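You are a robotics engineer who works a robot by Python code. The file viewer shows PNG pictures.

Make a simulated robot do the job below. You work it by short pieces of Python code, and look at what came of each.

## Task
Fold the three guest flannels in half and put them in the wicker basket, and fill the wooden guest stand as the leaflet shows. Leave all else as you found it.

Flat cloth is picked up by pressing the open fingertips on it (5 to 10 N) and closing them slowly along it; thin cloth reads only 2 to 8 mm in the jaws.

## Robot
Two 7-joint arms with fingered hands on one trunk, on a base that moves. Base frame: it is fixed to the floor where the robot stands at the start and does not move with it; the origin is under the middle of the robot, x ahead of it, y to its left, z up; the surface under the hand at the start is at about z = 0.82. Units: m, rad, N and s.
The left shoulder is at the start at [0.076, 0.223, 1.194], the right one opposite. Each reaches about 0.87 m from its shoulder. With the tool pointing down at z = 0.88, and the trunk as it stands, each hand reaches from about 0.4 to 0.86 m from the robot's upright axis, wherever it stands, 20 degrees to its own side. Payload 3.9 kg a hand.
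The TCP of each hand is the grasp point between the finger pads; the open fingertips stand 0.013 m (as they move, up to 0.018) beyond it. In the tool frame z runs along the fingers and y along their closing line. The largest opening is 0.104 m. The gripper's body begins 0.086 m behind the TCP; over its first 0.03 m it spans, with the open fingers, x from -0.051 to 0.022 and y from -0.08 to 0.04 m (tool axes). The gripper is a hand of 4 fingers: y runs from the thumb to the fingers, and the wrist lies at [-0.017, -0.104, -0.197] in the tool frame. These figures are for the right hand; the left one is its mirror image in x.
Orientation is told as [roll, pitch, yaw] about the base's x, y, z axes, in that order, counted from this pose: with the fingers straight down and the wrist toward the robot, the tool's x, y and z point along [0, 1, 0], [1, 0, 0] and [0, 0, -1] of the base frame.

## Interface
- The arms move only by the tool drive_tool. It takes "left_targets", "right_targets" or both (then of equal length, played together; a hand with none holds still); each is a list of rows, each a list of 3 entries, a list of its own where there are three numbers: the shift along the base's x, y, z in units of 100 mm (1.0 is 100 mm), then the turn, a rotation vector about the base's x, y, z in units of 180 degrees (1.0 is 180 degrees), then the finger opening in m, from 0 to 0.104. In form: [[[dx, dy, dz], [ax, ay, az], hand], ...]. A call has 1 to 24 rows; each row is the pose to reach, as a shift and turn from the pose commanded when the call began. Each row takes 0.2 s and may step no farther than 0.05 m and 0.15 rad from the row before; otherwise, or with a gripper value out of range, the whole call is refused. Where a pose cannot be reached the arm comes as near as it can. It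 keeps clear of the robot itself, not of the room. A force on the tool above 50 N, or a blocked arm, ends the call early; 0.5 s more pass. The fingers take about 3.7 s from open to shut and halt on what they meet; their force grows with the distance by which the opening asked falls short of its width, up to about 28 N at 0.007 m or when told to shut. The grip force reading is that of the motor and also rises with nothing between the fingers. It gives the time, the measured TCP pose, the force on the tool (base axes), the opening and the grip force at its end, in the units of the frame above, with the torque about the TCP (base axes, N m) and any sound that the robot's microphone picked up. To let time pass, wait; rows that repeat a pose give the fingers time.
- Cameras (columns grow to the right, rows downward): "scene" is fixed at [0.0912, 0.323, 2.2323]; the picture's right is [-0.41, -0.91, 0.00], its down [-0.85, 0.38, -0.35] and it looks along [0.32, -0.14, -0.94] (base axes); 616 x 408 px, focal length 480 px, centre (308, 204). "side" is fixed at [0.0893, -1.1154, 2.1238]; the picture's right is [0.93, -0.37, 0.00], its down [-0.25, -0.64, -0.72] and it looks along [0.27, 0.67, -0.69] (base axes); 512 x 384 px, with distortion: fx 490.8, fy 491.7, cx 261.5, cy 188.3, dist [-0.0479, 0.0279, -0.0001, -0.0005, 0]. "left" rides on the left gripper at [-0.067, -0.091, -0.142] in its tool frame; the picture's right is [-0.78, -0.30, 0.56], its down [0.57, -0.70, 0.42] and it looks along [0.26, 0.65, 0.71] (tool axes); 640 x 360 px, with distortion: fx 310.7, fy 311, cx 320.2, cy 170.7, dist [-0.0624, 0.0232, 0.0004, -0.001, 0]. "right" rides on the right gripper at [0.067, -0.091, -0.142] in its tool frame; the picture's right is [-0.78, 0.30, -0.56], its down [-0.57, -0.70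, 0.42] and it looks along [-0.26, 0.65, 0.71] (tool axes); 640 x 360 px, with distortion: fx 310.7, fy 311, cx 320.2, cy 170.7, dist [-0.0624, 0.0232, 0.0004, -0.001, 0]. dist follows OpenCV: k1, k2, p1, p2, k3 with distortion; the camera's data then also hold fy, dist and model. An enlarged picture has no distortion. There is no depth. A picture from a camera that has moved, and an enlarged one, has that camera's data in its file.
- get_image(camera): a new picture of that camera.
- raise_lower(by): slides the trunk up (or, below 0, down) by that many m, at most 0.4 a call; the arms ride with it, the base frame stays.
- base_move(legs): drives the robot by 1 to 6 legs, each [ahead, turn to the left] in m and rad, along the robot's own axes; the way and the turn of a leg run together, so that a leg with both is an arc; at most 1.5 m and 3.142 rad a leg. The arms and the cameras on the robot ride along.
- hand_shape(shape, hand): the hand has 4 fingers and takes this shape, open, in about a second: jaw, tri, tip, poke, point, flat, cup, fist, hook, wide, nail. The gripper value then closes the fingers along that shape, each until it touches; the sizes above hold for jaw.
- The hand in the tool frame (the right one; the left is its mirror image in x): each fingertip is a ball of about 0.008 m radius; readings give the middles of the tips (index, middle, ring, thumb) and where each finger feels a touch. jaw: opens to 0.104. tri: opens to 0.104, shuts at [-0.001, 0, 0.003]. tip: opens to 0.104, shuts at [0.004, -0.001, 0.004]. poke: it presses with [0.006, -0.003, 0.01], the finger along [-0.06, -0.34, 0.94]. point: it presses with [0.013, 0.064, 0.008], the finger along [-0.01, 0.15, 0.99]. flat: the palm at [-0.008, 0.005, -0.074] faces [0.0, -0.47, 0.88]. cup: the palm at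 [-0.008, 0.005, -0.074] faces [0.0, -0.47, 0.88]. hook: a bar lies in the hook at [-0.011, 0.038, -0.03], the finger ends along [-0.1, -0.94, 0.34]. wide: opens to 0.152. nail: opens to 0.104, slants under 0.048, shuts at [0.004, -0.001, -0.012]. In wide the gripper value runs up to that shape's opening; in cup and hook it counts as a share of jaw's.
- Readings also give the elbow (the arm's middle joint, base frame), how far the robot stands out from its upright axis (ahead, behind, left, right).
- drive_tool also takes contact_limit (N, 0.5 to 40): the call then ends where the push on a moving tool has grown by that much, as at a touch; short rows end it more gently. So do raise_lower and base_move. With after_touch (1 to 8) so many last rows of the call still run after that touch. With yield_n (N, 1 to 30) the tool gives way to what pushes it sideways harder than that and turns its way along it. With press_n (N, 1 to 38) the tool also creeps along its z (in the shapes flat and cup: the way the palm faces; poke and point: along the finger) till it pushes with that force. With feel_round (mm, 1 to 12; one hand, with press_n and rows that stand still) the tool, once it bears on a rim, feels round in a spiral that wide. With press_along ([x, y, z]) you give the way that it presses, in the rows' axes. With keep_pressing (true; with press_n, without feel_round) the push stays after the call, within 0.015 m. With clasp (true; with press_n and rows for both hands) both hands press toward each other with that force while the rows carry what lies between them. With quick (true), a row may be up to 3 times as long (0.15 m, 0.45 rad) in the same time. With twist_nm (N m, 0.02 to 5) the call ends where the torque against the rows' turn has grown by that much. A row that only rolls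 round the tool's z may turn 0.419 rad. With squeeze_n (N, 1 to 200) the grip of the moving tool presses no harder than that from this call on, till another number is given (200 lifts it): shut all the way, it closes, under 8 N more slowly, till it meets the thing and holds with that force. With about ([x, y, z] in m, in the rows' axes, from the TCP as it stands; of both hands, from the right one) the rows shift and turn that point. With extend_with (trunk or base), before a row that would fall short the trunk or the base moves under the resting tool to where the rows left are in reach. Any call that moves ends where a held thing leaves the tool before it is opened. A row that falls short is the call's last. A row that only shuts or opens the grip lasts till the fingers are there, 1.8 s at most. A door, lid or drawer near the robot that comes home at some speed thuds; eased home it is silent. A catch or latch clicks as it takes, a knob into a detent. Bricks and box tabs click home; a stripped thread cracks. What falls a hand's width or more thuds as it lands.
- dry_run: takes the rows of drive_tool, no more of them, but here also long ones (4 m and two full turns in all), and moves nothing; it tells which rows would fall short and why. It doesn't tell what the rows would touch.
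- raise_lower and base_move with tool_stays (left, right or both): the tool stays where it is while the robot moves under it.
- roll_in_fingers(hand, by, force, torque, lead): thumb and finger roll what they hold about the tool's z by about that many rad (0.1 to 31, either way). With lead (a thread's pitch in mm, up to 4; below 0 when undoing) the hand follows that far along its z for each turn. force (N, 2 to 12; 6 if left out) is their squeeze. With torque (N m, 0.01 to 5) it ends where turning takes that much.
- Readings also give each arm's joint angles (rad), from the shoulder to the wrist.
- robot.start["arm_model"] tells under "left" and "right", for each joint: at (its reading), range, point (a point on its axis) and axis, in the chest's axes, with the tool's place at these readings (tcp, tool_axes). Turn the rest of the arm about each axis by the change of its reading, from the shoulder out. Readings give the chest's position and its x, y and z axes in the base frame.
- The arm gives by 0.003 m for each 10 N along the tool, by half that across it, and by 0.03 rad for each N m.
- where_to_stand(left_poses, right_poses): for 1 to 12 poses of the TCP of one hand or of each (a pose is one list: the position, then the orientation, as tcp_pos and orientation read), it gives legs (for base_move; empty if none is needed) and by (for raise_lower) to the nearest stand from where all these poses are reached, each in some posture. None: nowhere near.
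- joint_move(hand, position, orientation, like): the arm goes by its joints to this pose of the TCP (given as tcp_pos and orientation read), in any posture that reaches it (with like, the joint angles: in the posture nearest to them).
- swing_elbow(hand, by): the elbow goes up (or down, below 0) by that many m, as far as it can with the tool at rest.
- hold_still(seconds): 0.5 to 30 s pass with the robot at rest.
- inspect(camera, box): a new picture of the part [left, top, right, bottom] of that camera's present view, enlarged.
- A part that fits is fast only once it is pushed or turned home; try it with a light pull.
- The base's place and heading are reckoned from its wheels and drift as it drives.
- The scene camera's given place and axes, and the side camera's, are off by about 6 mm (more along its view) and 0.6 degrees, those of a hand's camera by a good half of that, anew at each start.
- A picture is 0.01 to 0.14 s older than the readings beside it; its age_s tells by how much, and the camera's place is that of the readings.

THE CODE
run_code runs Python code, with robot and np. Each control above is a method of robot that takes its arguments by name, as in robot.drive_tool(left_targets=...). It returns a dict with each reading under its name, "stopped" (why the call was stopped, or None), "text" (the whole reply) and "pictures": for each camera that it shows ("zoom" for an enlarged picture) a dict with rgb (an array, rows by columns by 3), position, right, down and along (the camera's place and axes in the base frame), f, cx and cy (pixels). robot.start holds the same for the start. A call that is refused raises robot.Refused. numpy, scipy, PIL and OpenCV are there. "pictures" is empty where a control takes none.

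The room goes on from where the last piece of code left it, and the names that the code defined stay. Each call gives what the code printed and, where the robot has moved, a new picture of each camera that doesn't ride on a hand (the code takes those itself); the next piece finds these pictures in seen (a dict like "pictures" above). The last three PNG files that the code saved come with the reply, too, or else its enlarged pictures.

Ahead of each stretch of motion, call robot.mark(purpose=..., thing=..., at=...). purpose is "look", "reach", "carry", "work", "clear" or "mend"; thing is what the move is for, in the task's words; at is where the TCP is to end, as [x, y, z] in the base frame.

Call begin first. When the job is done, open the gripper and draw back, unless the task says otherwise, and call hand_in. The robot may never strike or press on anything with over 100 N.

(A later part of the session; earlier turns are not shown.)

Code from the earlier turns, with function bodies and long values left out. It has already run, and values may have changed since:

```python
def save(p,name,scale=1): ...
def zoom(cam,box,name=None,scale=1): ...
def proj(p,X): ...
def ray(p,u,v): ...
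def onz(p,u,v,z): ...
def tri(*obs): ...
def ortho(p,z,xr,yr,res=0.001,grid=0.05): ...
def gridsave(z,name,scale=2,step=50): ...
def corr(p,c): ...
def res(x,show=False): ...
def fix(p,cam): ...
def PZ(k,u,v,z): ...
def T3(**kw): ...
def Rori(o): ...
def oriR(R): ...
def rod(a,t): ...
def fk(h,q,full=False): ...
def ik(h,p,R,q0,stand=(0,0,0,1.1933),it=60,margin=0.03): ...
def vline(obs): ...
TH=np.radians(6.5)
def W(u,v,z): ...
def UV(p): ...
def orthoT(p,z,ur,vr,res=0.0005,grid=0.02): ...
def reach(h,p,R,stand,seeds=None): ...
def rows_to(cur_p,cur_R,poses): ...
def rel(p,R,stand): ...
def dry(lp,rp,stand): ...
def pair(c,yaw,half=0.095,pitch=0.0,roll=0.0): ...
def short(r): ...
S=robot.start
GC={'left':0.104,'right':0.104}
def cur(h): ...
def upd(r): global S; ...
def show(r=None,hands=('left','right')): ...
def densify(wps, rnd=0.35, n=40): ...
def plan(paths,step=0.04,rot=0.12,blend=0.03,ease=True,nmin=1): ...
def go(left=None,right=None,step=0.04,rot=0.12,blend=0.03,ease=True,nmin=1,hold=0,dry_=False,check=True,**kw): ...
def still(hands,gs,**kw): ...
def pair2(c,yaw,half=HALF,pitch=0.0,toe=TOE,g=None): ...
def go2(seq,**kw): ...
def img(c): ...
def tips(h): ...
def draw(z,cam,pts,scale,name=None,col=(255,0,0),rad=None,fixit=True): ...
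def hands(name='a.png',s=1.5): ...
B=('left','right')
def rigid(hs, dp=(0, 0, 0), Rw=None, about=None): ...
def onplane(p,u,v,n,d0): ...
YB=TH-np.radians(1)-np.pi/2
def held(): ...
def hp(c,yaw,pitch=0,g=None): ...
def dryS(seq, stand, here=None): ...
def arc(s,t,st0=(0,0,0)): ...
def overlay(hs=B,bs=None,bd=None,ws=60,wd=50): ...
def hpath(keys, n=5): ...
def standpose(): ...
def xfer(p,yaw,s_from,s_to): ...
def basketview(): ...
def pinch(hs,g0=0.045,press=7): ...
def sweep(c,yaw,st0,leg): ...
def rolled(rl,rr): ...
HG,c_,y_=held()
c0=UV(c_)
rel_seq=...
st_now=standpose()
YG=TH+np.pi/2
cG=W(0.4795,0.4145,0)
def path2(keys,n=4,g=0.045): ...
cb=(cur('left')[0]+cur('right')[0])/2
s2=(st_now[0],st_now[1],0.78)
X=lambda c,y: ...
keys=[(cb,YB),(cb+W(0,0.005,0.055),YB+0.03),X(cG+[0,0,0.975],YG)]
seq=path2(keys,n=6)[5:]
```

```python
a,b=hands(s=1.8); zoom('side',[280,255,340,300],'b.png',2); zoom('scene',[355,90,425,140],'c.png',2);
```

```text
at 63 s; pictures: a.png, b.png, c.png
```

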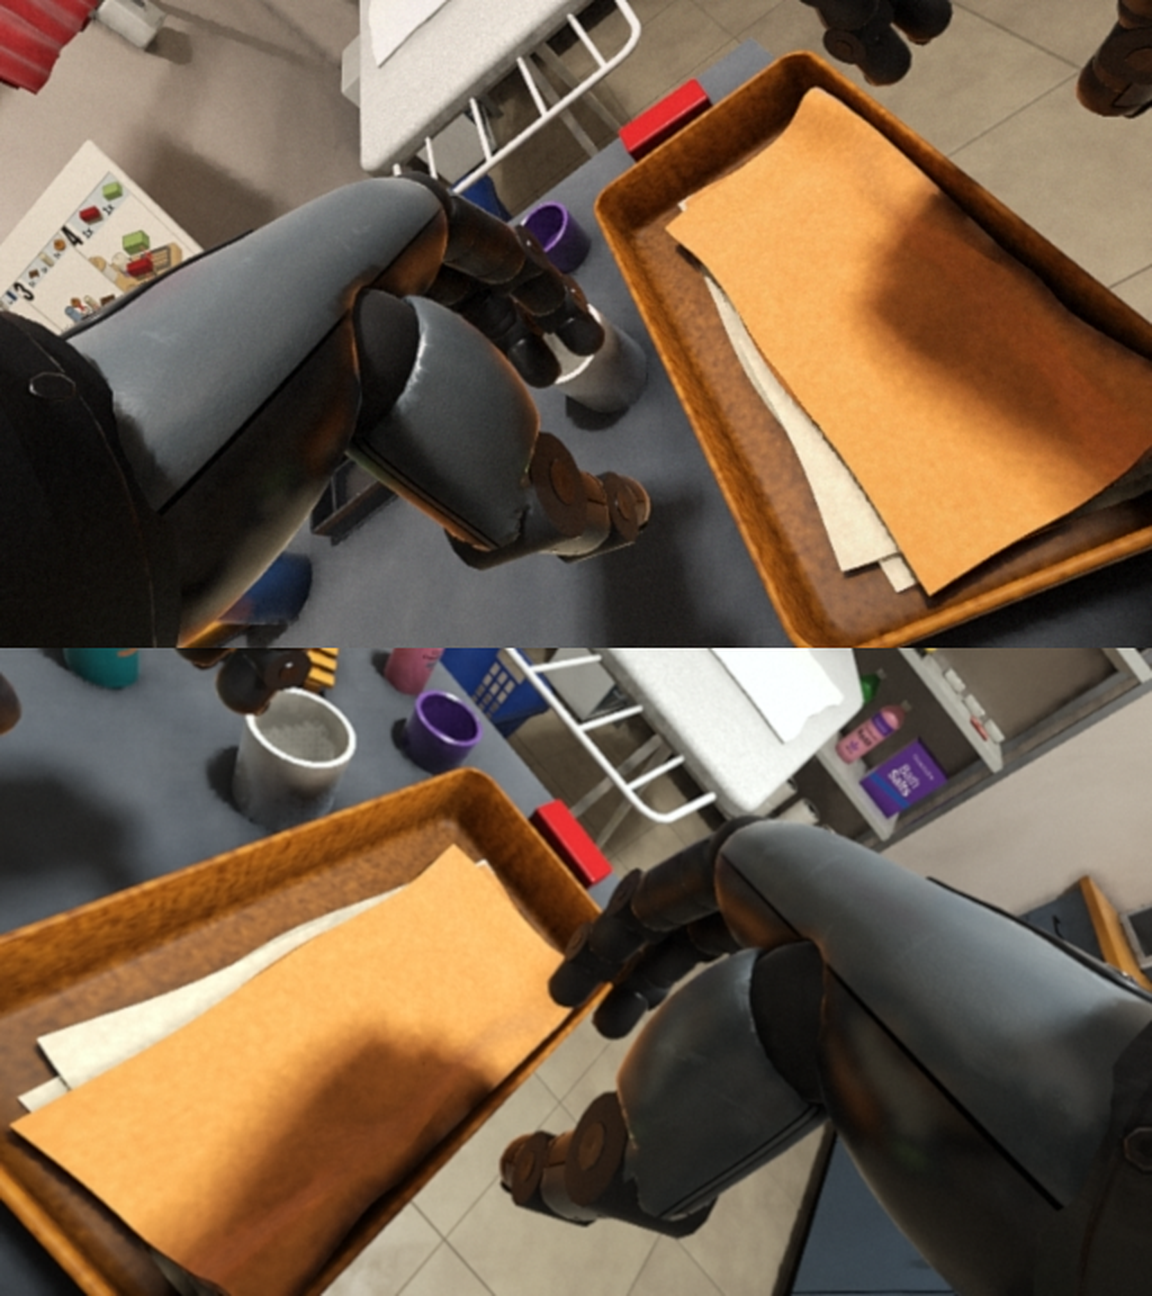

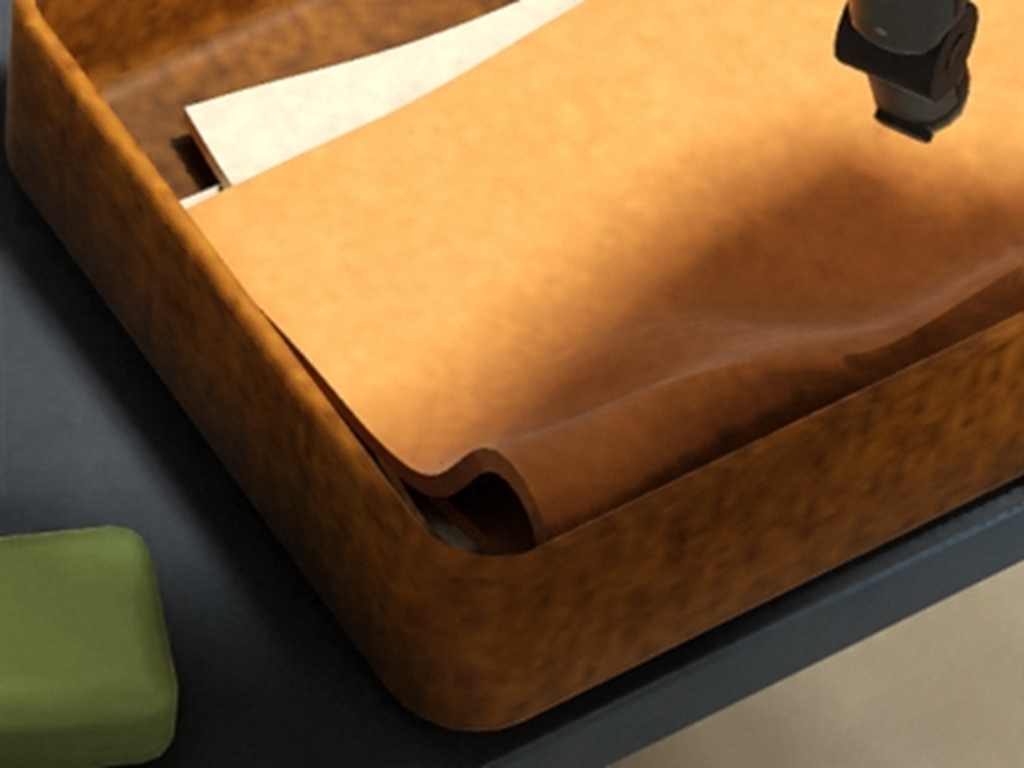

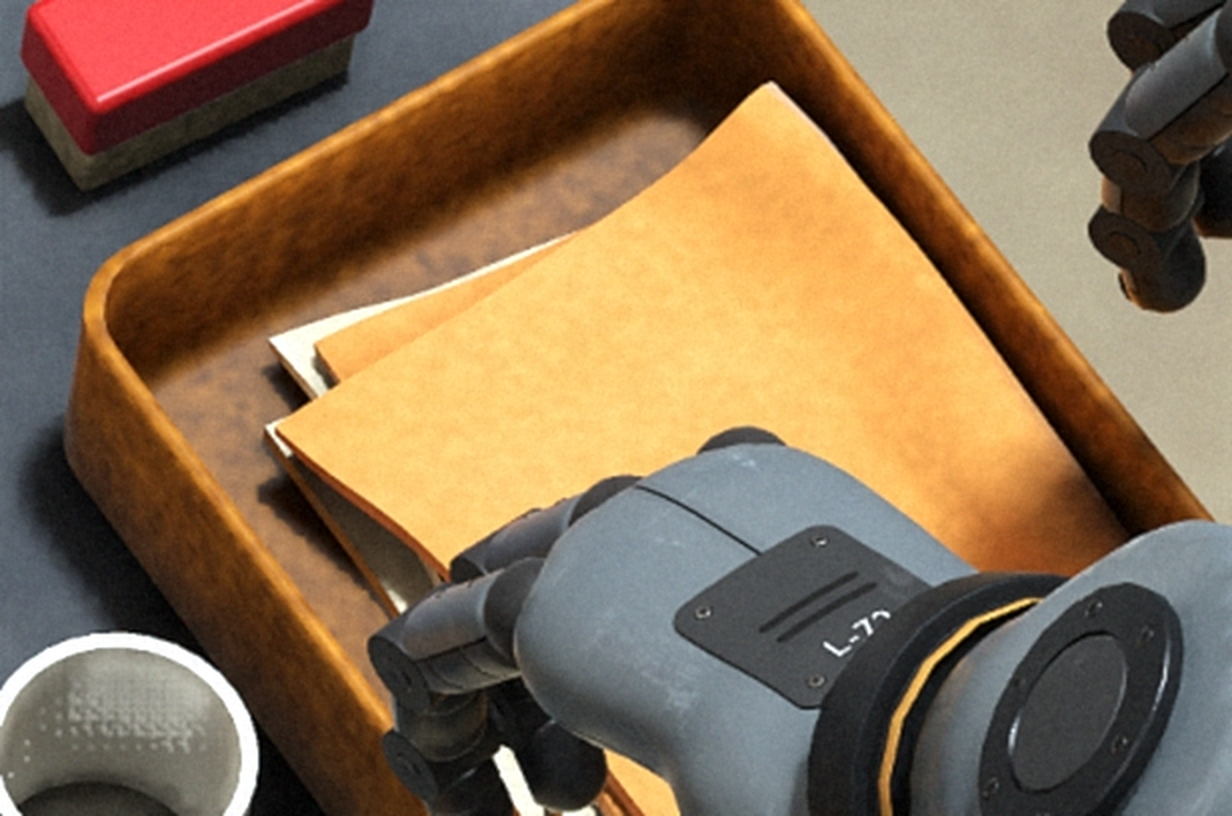

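```python
st_now=standpose()
r=upd(robot.base_move(legs=[[0.0,float(0.78-st_now[2])]])); show(); a,b=hands(); zs,zd=overlay(ws=70,wd=60)
```

```text
t 67.4 stopped None base [0.0795, -0.0228, 0.776] chest [0.0808, -0.0215, 1.1943]
left uv [0.3977 0.4122 0.9754] xyz [0.3485, 0.4546, 0.9754] ori [0.002, 0.0, 1.543] F [-0.3, 0.2, -0.2] gap 0.0435 gf 0.1 elb [0.0989, 0.2489, 0.937] q [0.384, -0.075, -0.374, 1.946, -0.59, -2.014, 0.923]
right uv [0.5675 0.4116 0.9746] xyz [0.5173, 0.4732, 0.9746] ori [0.004, -0.004, 1.824] F [-0.2, 0.1, 0.0] gap 0.0439 gf 0.1 elb [0.5449, 0.0331, 1.2551] q [1.637, 0.672, -1.607, 1.412, 1.824, -0.661, -0.049]
at 67 s; pictures: scene, side, a.png, b.png, c.png
```

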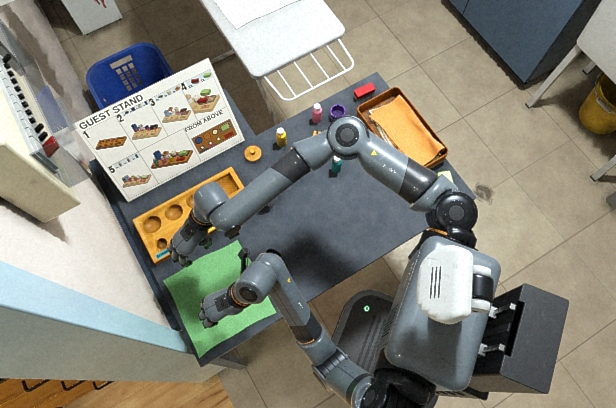

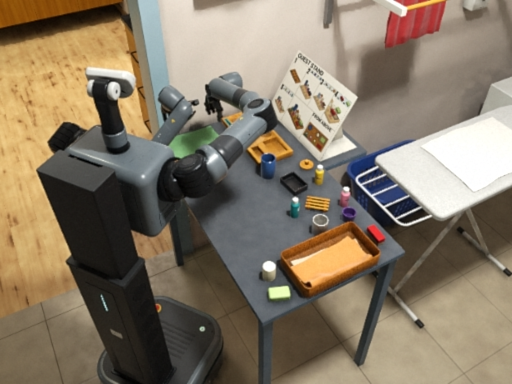

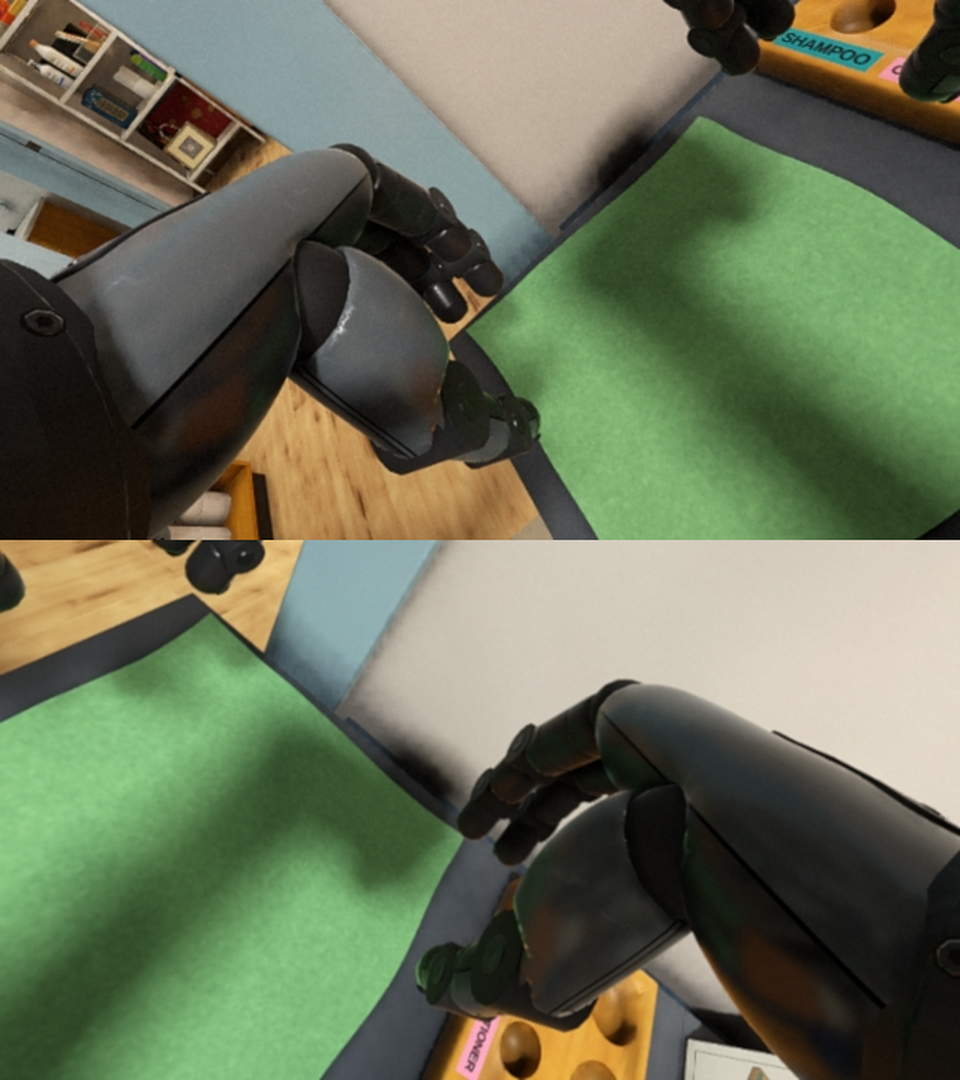

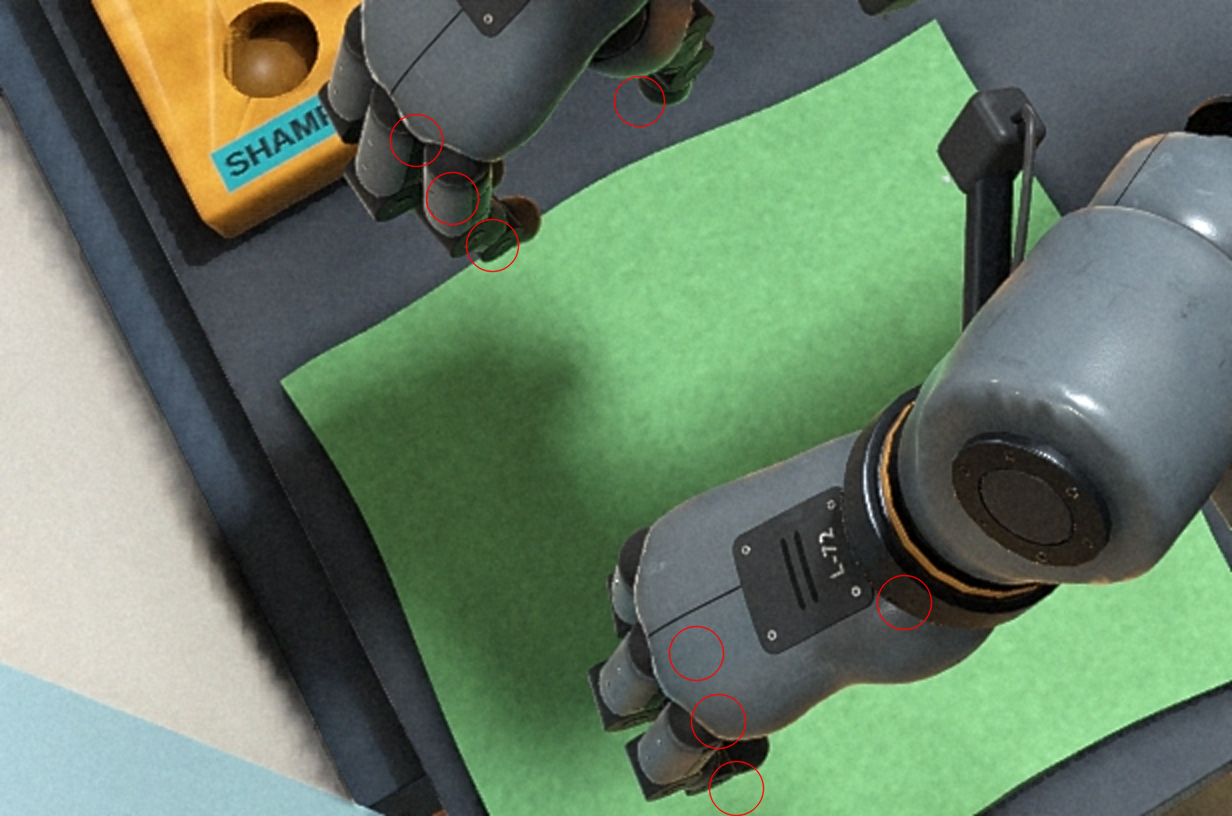

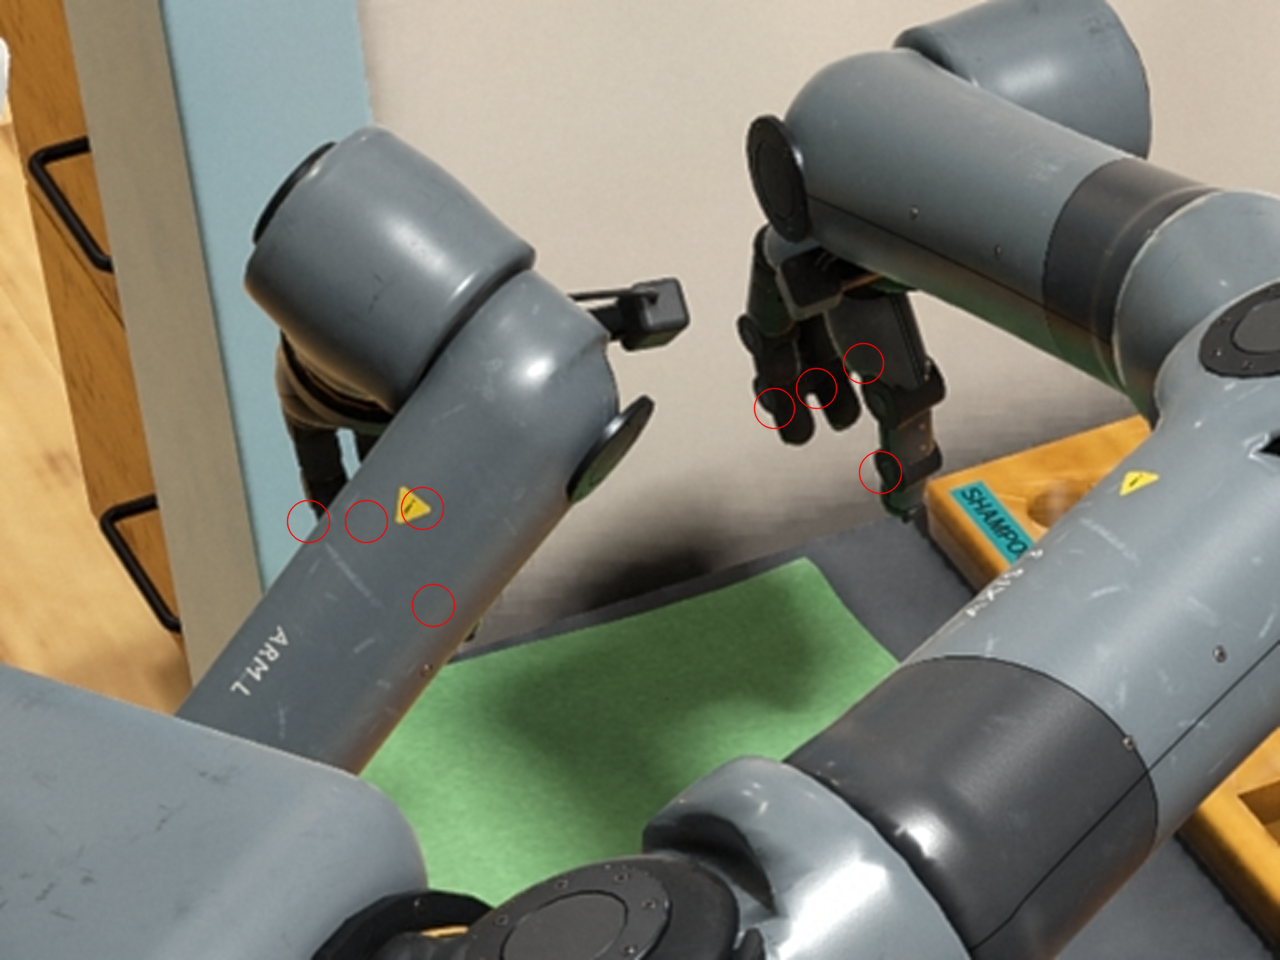

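```python
gFL=np.array([0.5337,0.6003,0.822]); gNL=np.array([0.2837,0.5749,0.822])
for nm,p,uv,X in [('L FL',a,(700,116),gFL),('L NL',a,(465,330),gNL),('R NL',b,(211,72),gNL),('R FL',b,(462,295),gFL)]:
    print(nm,'told-true',UV(onz(p,uv[0]/1.5,uv[1]/1.5,0.822)-X))
for nm,ul,ur,X in [('FL',(700,116),(462,295),gFL),('NL',(465,330),(211,72),gNL)]:
    Y,e=tri((a,ul[0]/1.5,ul[1]/1.5),(b,ur[0]/1.5,ur[1]/1.5)); print(nm,UV(Y-X),e)
T=tips('right')
for i,s_,d_ in [(0,(517,219),(795,424)),(3,(665,80),(903,490))]:
    Y,e=tri((fix(zs,'scene'),s_[0]/2,s_[1]/2),(fix(zd,'side'),d_[0]/2.5,d_[1]/2.5)); print('tip',i,UV(T[i]-Y),e)
print('left ring',UV(tips('left')[2]-onz(fix(zs,'scene'),743/2,752/2,tips('left')[2][2])))
```

```text
L FL told-true [-0.0135  0.0094  0.    ]
L NL told-true [-0.0108  0.0038  0.    ]
R NL told-true [-0.0132  0.0076  0.    ]
R FL told-true [-0.0088  0.01    0.    ]
FL [-0.0028  0.0283 -0.0235] [0.0003119019301472907, 0.00031190193014731676]
NL [-0.0079 -0.0006  0.008 ] [0.0014394705328579695, 0.0014394705328577447]
tip 0 [-0.0044  0.0099  0.0027] [7.983172667791066e-05, 7.983172667800473e-05]
tip 3 [-0.004   0.0099  0.0039] [0.0007957013377031996, 0.0007957013377032958]
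left ring [-0.0081  0.0064 -0.    ]
at 67 s; pictures: none, as the robot has not moved
```

```python
pl=W(0.3945-0.008,0.4165+0.0064,0); pr=W(0.5645-0.0045,0.412+0.010,0); c=(pl+pr)/2; d=pl-pr; yg=np.arctan2(d[1],d[0])-np.pi/2; yg=(yg+np.pi)%(2*np.pi)-np.pi; print(yg,YG)
seq=[pair2(c+[0,0,0.90],yg,half=0.086,g=0.045),pair2(c+[0,0,0.845],yg,half=0.086,g=0.045)]
r=go2(seq,step=0.03); show(); a,b=hands(); zs,zd=overlay(ws=70,wd=60)
```

```text
1.679055454816349 1.684242728174528
t 69.2 stopped None base [0.0795, -0.0228, 0.776] chest [0.0809, -0.0219, 1.1943]
left uv [0.3867 0.4224 0.8448] xyz [0.3364, 0.4635, 0.8448] ori [0.002, -0.002, 1.541] F [-0.2, 0.3, -0.2] gap 0.0435 gf 0.1 elb [0.015, 0.251, 0.9131] q [0.161, 0.122, -0.503, 1.864, -0.449, -1.744, 1.194]
right uv [0.559  0.4213 0.8451] xyz [0.5077, 0.4819, 0.8451] ori [0.0, 0.005, 1.815] F [-0.1, 0.2, 0.1] gap 0.0439 gf 0.0 elb [0.5261, 0.064, 1.1861] q [1.464, 0.48, -1.705, 1.229, 1.721, -0.492, -0.058]
  > left joints allow a turn about the tool's z of: [4.363, -0.524]
  > right joints allow a turn about the tool's z of: [0.0, 0.0]
at 69 s; pictures: scene, side, a.png, b.png, c.png
```

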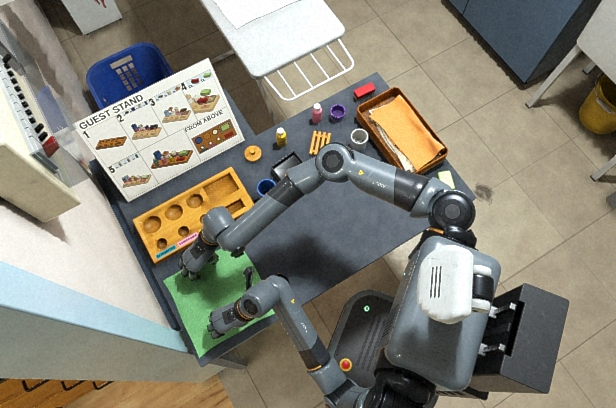

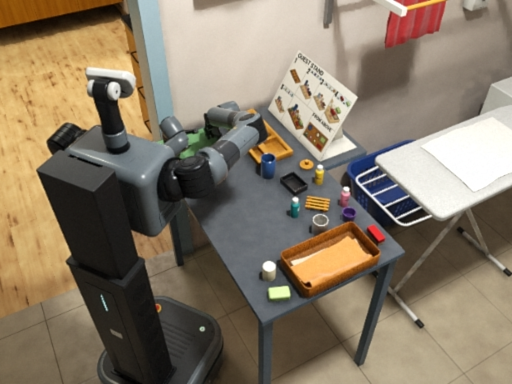

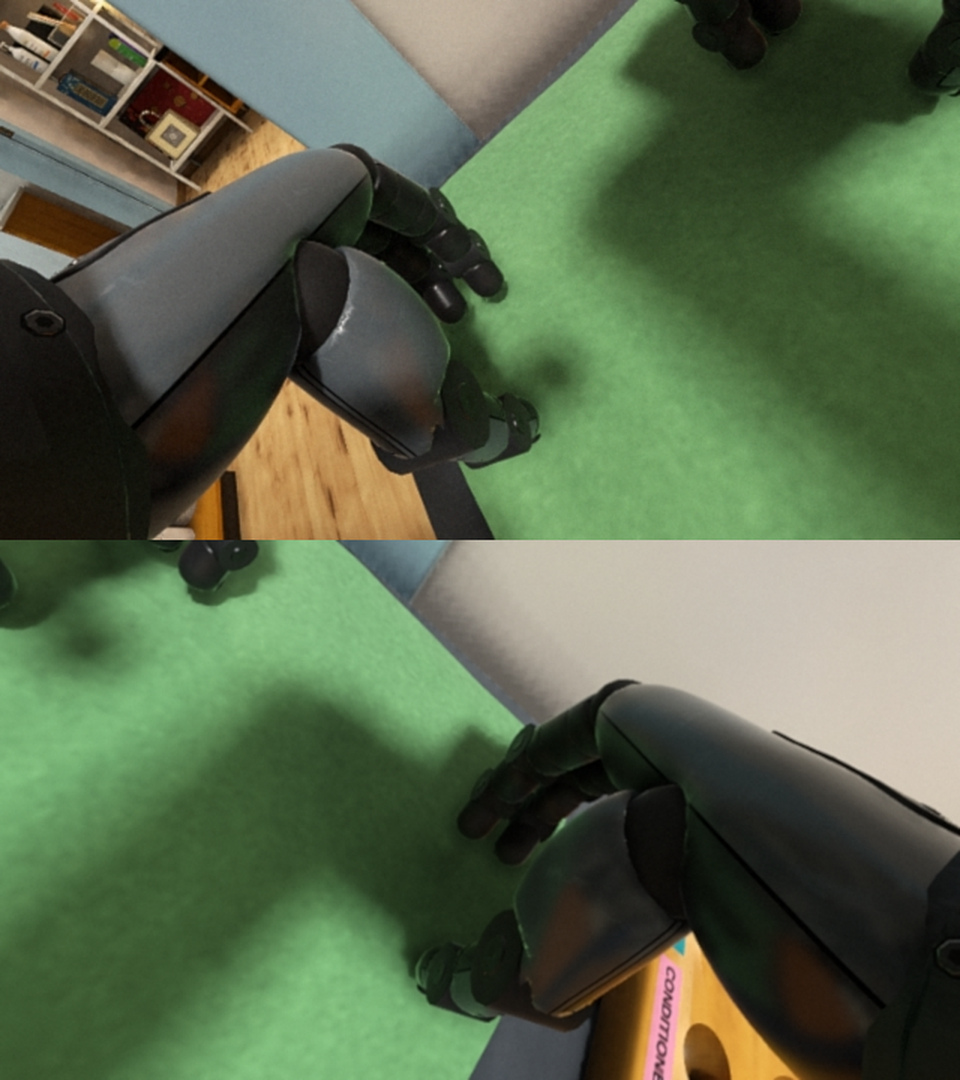

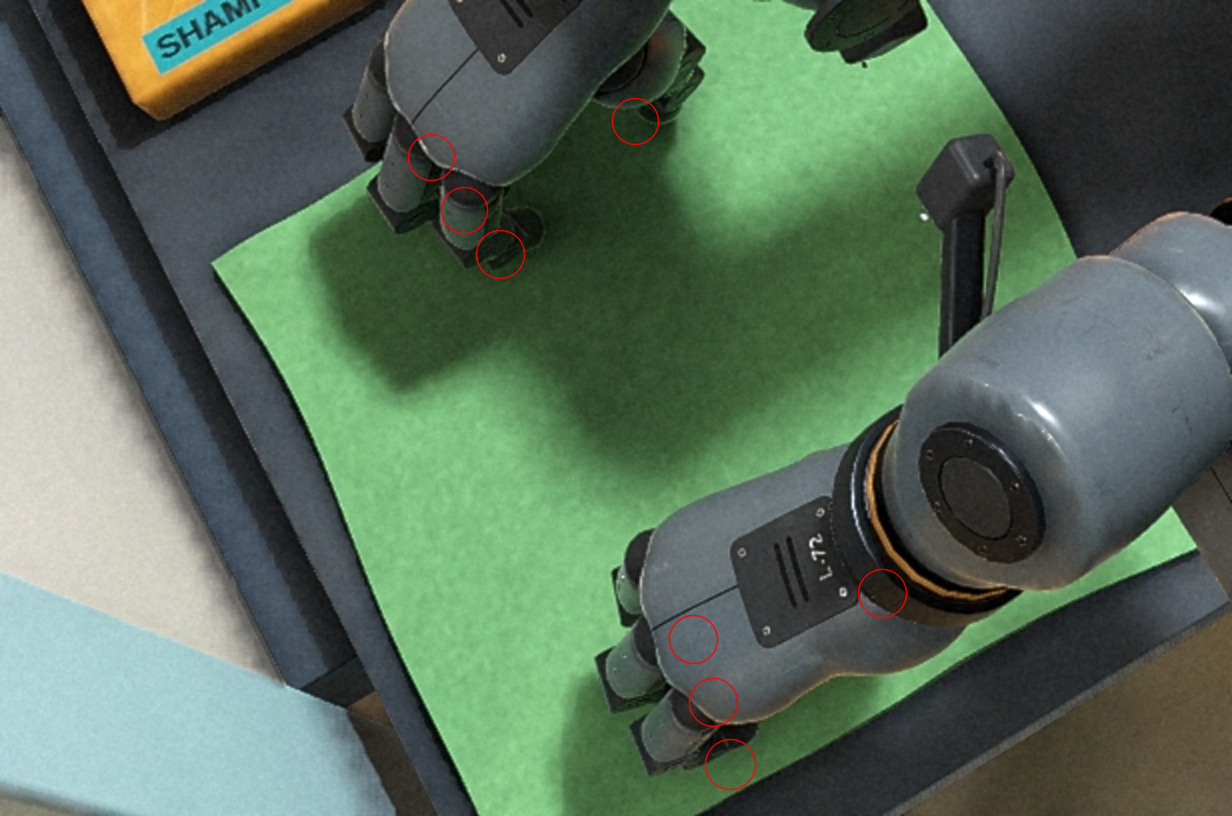

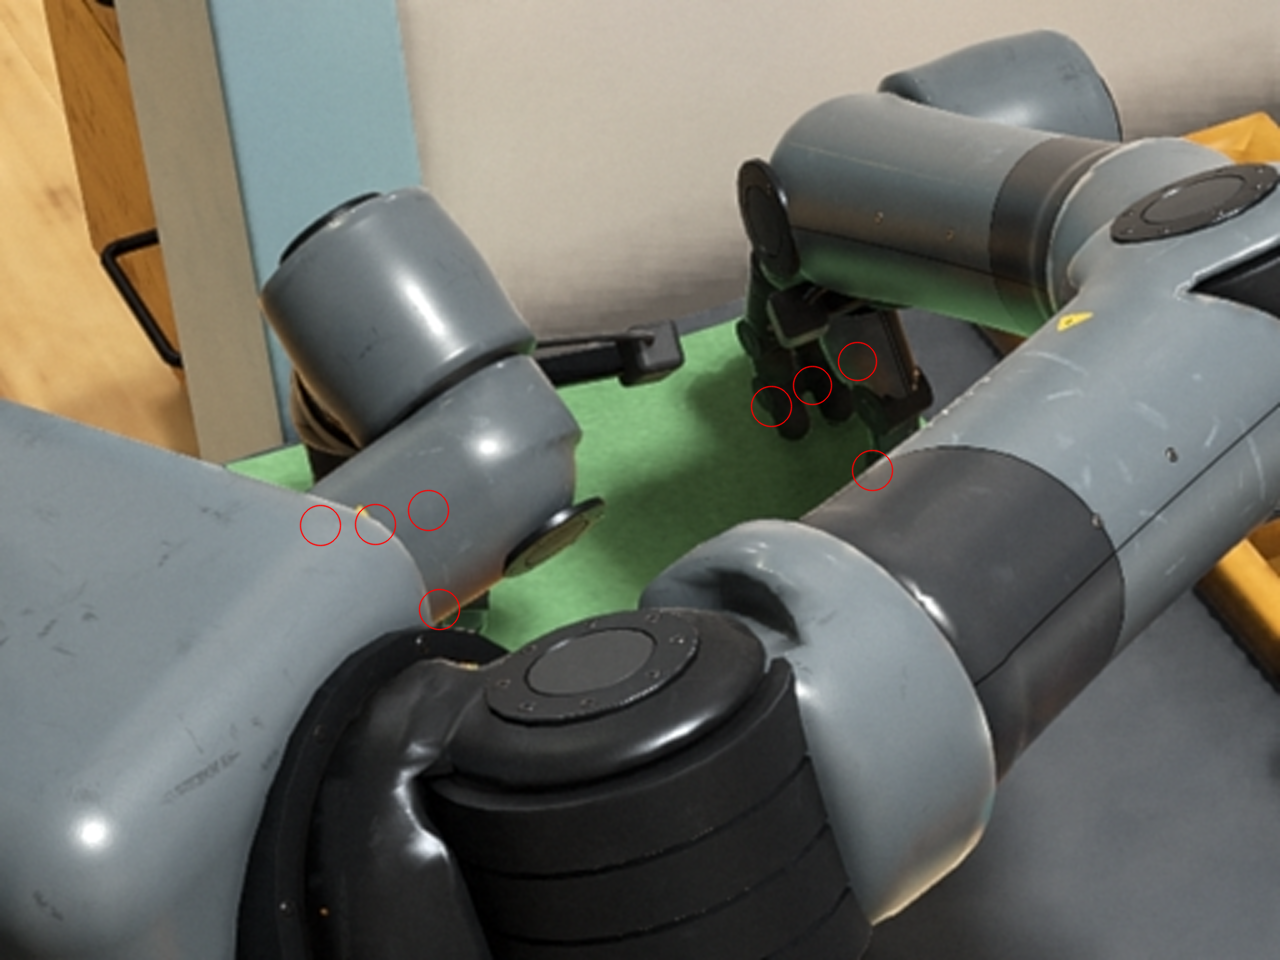

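```python
robot.mark(purpose='work',thing='green guest flannel',at=[0.508,0.482,0.834])
pinch(B); show(); hands(); zoom('scene',[150,225,290,365],'b.png',2);
```

```text
pressed [([0.6, 0.9, 4.0], 0.8323), ([0.0, -0.8, 6.3], 0.8352)]
None [0.0105, 0.0078]
t 75.2 stopped None base [0.0795, -0.0228, 0.776] chest [0.0797, -0.0231, 1.1945]
left uv [0.3875 0.423  0.8311] xyz [0.3371, 0.4641, 0.8311] ori [-0.002, -0.009, 1.539] F [1.9, 0.9, 7.2] gap 0.0105 gf 27.8 elb [0.0109, 0.2479, 0.9119] q [0.143, 0.124, -0.51, 1.836, -0.457, -1.698, 1.215]
right uv [0.5574 0.4239 0.8354] xyz [0.5058, 0.4843, 0.8354] ori [-0.002, -0.014, 1.817] F [-2.2, 3.5, 7.8] gap 0.0078 gf 27.4 elb [0.524, 0.065, 1.1761] q [1.436, 0.463, -1.696, 1.204, 1.709, -0.469, -0.073]
  > left joints allow a turn about the tool's z of: [4.363, -0.698]
  > right joints allow a turn about the tool's z of: [0.0, 0.0]
at 75 s; pictures: scene, side, a.png, b.png
```

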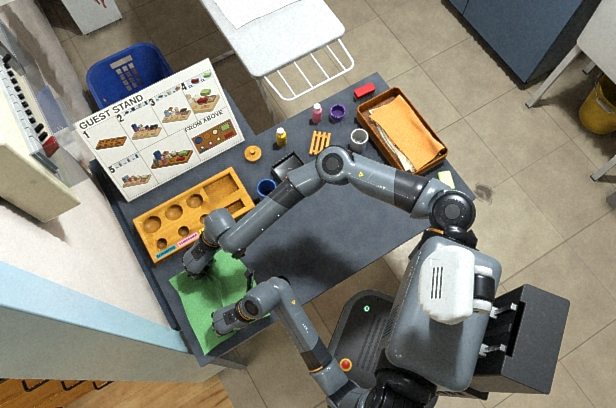

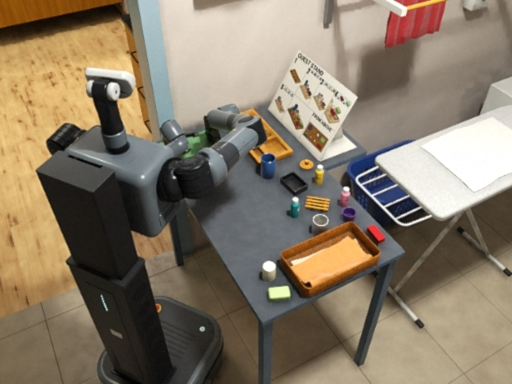

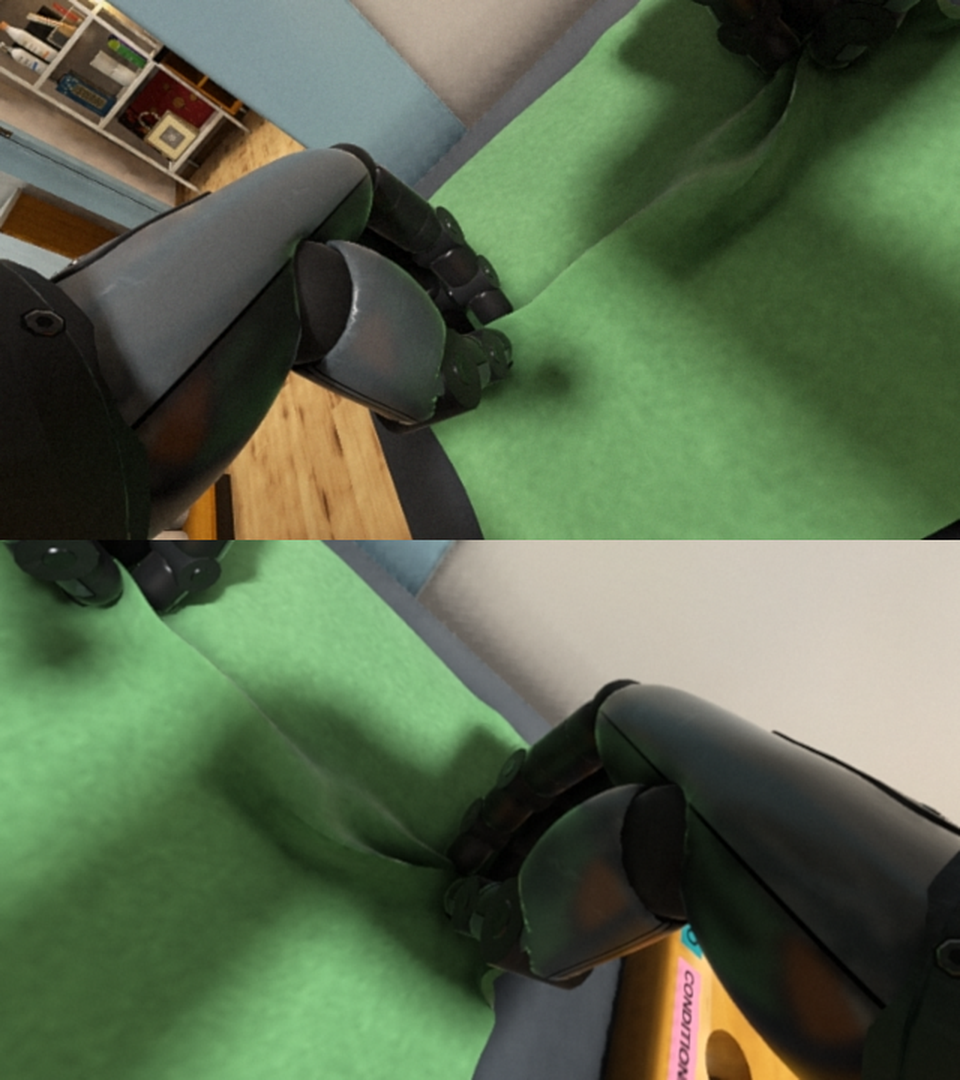

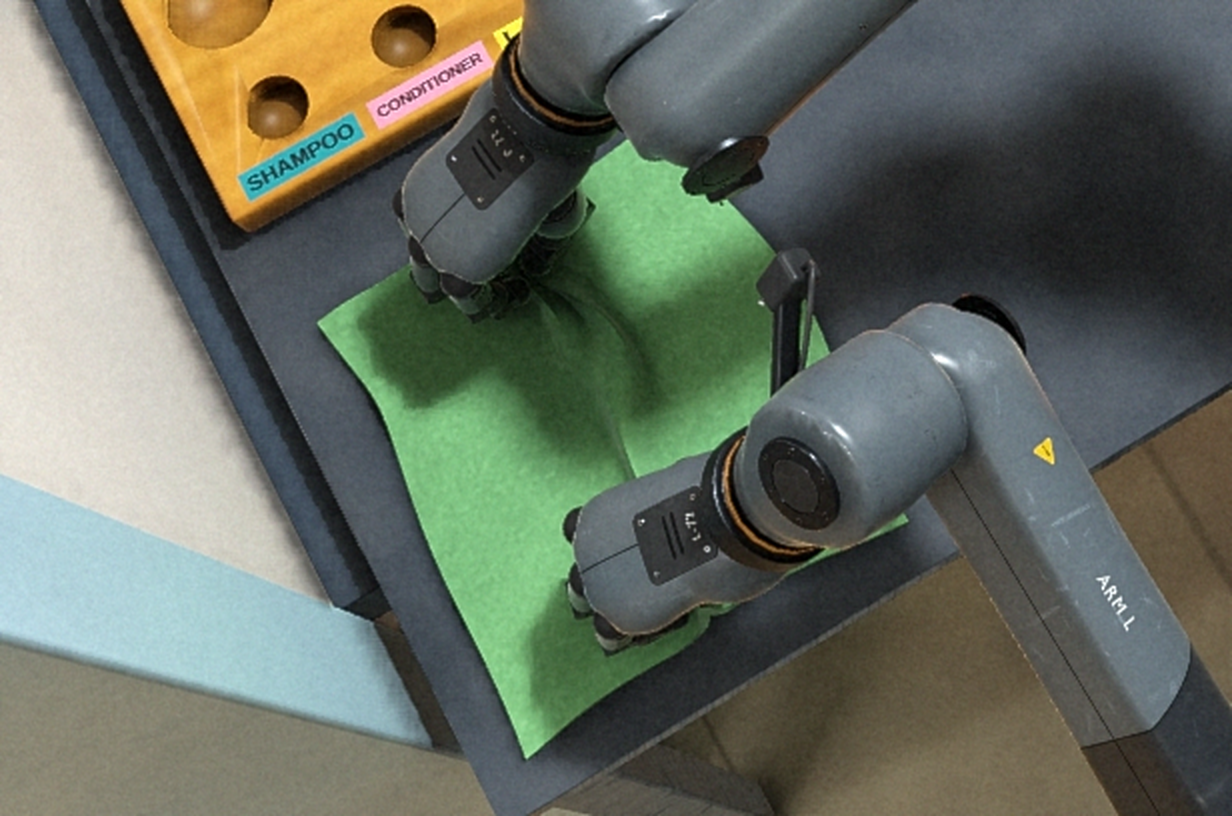

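```python
HG,c_,y_=held(); y_=(y_+np.pi)%(2*np.pi)-np.pi; HG=[(o*(1-0.001/np.linalg.norm(o)),R) for o,R in HG]; st_now=standpose()
cT,yT=xfer(np.array([0.485,0.07,1.03]),0.0,(0,0,0),st_now); print(UV(cT),yT,sweep(cT,yT,st_now,(0,-1.36)))
seq=hpath([(c_,y_,0),(c_+[0,0,0.04],y_,0),(c_+W(-0.005,-0.015,0.135),y_-0.03,0)],n=2)+hpath([(c_+W(-0.005,-0.015,0.135),y_-0.03,0),(cT,yT,0)],n=8)
go2(seq,dry_=True)
robot.mark(purpose='work',thing='green guest flannel',at=[float(x) for x in seq[-1][1][0]])
r=go2(seq,step=0.022,rot=0.1); show(); hands(); overlay(ws=70,wd=65);
```

```text
[0.4165 0.321  1.03  ] 0.7743676392155389 ({'blue': np.float64(0.063), 'teal': np.float64(0.036), 'grey': np.float64(0.083), 'candle': np.float64(0.018)}, array([ 0.4929, -0.2905,  1.03  ]), np.float64(-0.5856323597844612))
N 13 every row is in reach 
t 79.1 stopped None base [0.0795, -0.0228, 0.776] chest [0.0811, -0.022, 1.1943]
left uv [0.3655 0.3867 1.0244] xyz [0.3194, 0.4256, 1.0244] ori [0.001, -0.004, 0.621] F [1.6, -1.8, -0.8] gap 0.0061 gf 27.8 elb [0.025, 0.3209, 0.939] q [0.34, 0.271, -0.288, 2.389, 0.211, -1.972, 0.415]
right uv [0.4699 0.2524 1.0269] xyz [0.4383, 0.304, 1.0269] ori [-0.002, -0.004, 0.904] F [-1.7, 1.9, -0.4] gap 0.0037 gf 28.0 elb [0.561, -0.0739, 1.332] q [1.873, 1.086, -1.785, 2.393, 0.997, -1.141, 1.761]
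  > left joints allow a turn about the tool's z of: [4.189, -0.175]
  > right joints allow a turn about the tool's z of: [1.047, -4.363]
at 80 s; pictures: scene, side, a.png, b.png, c.png
```

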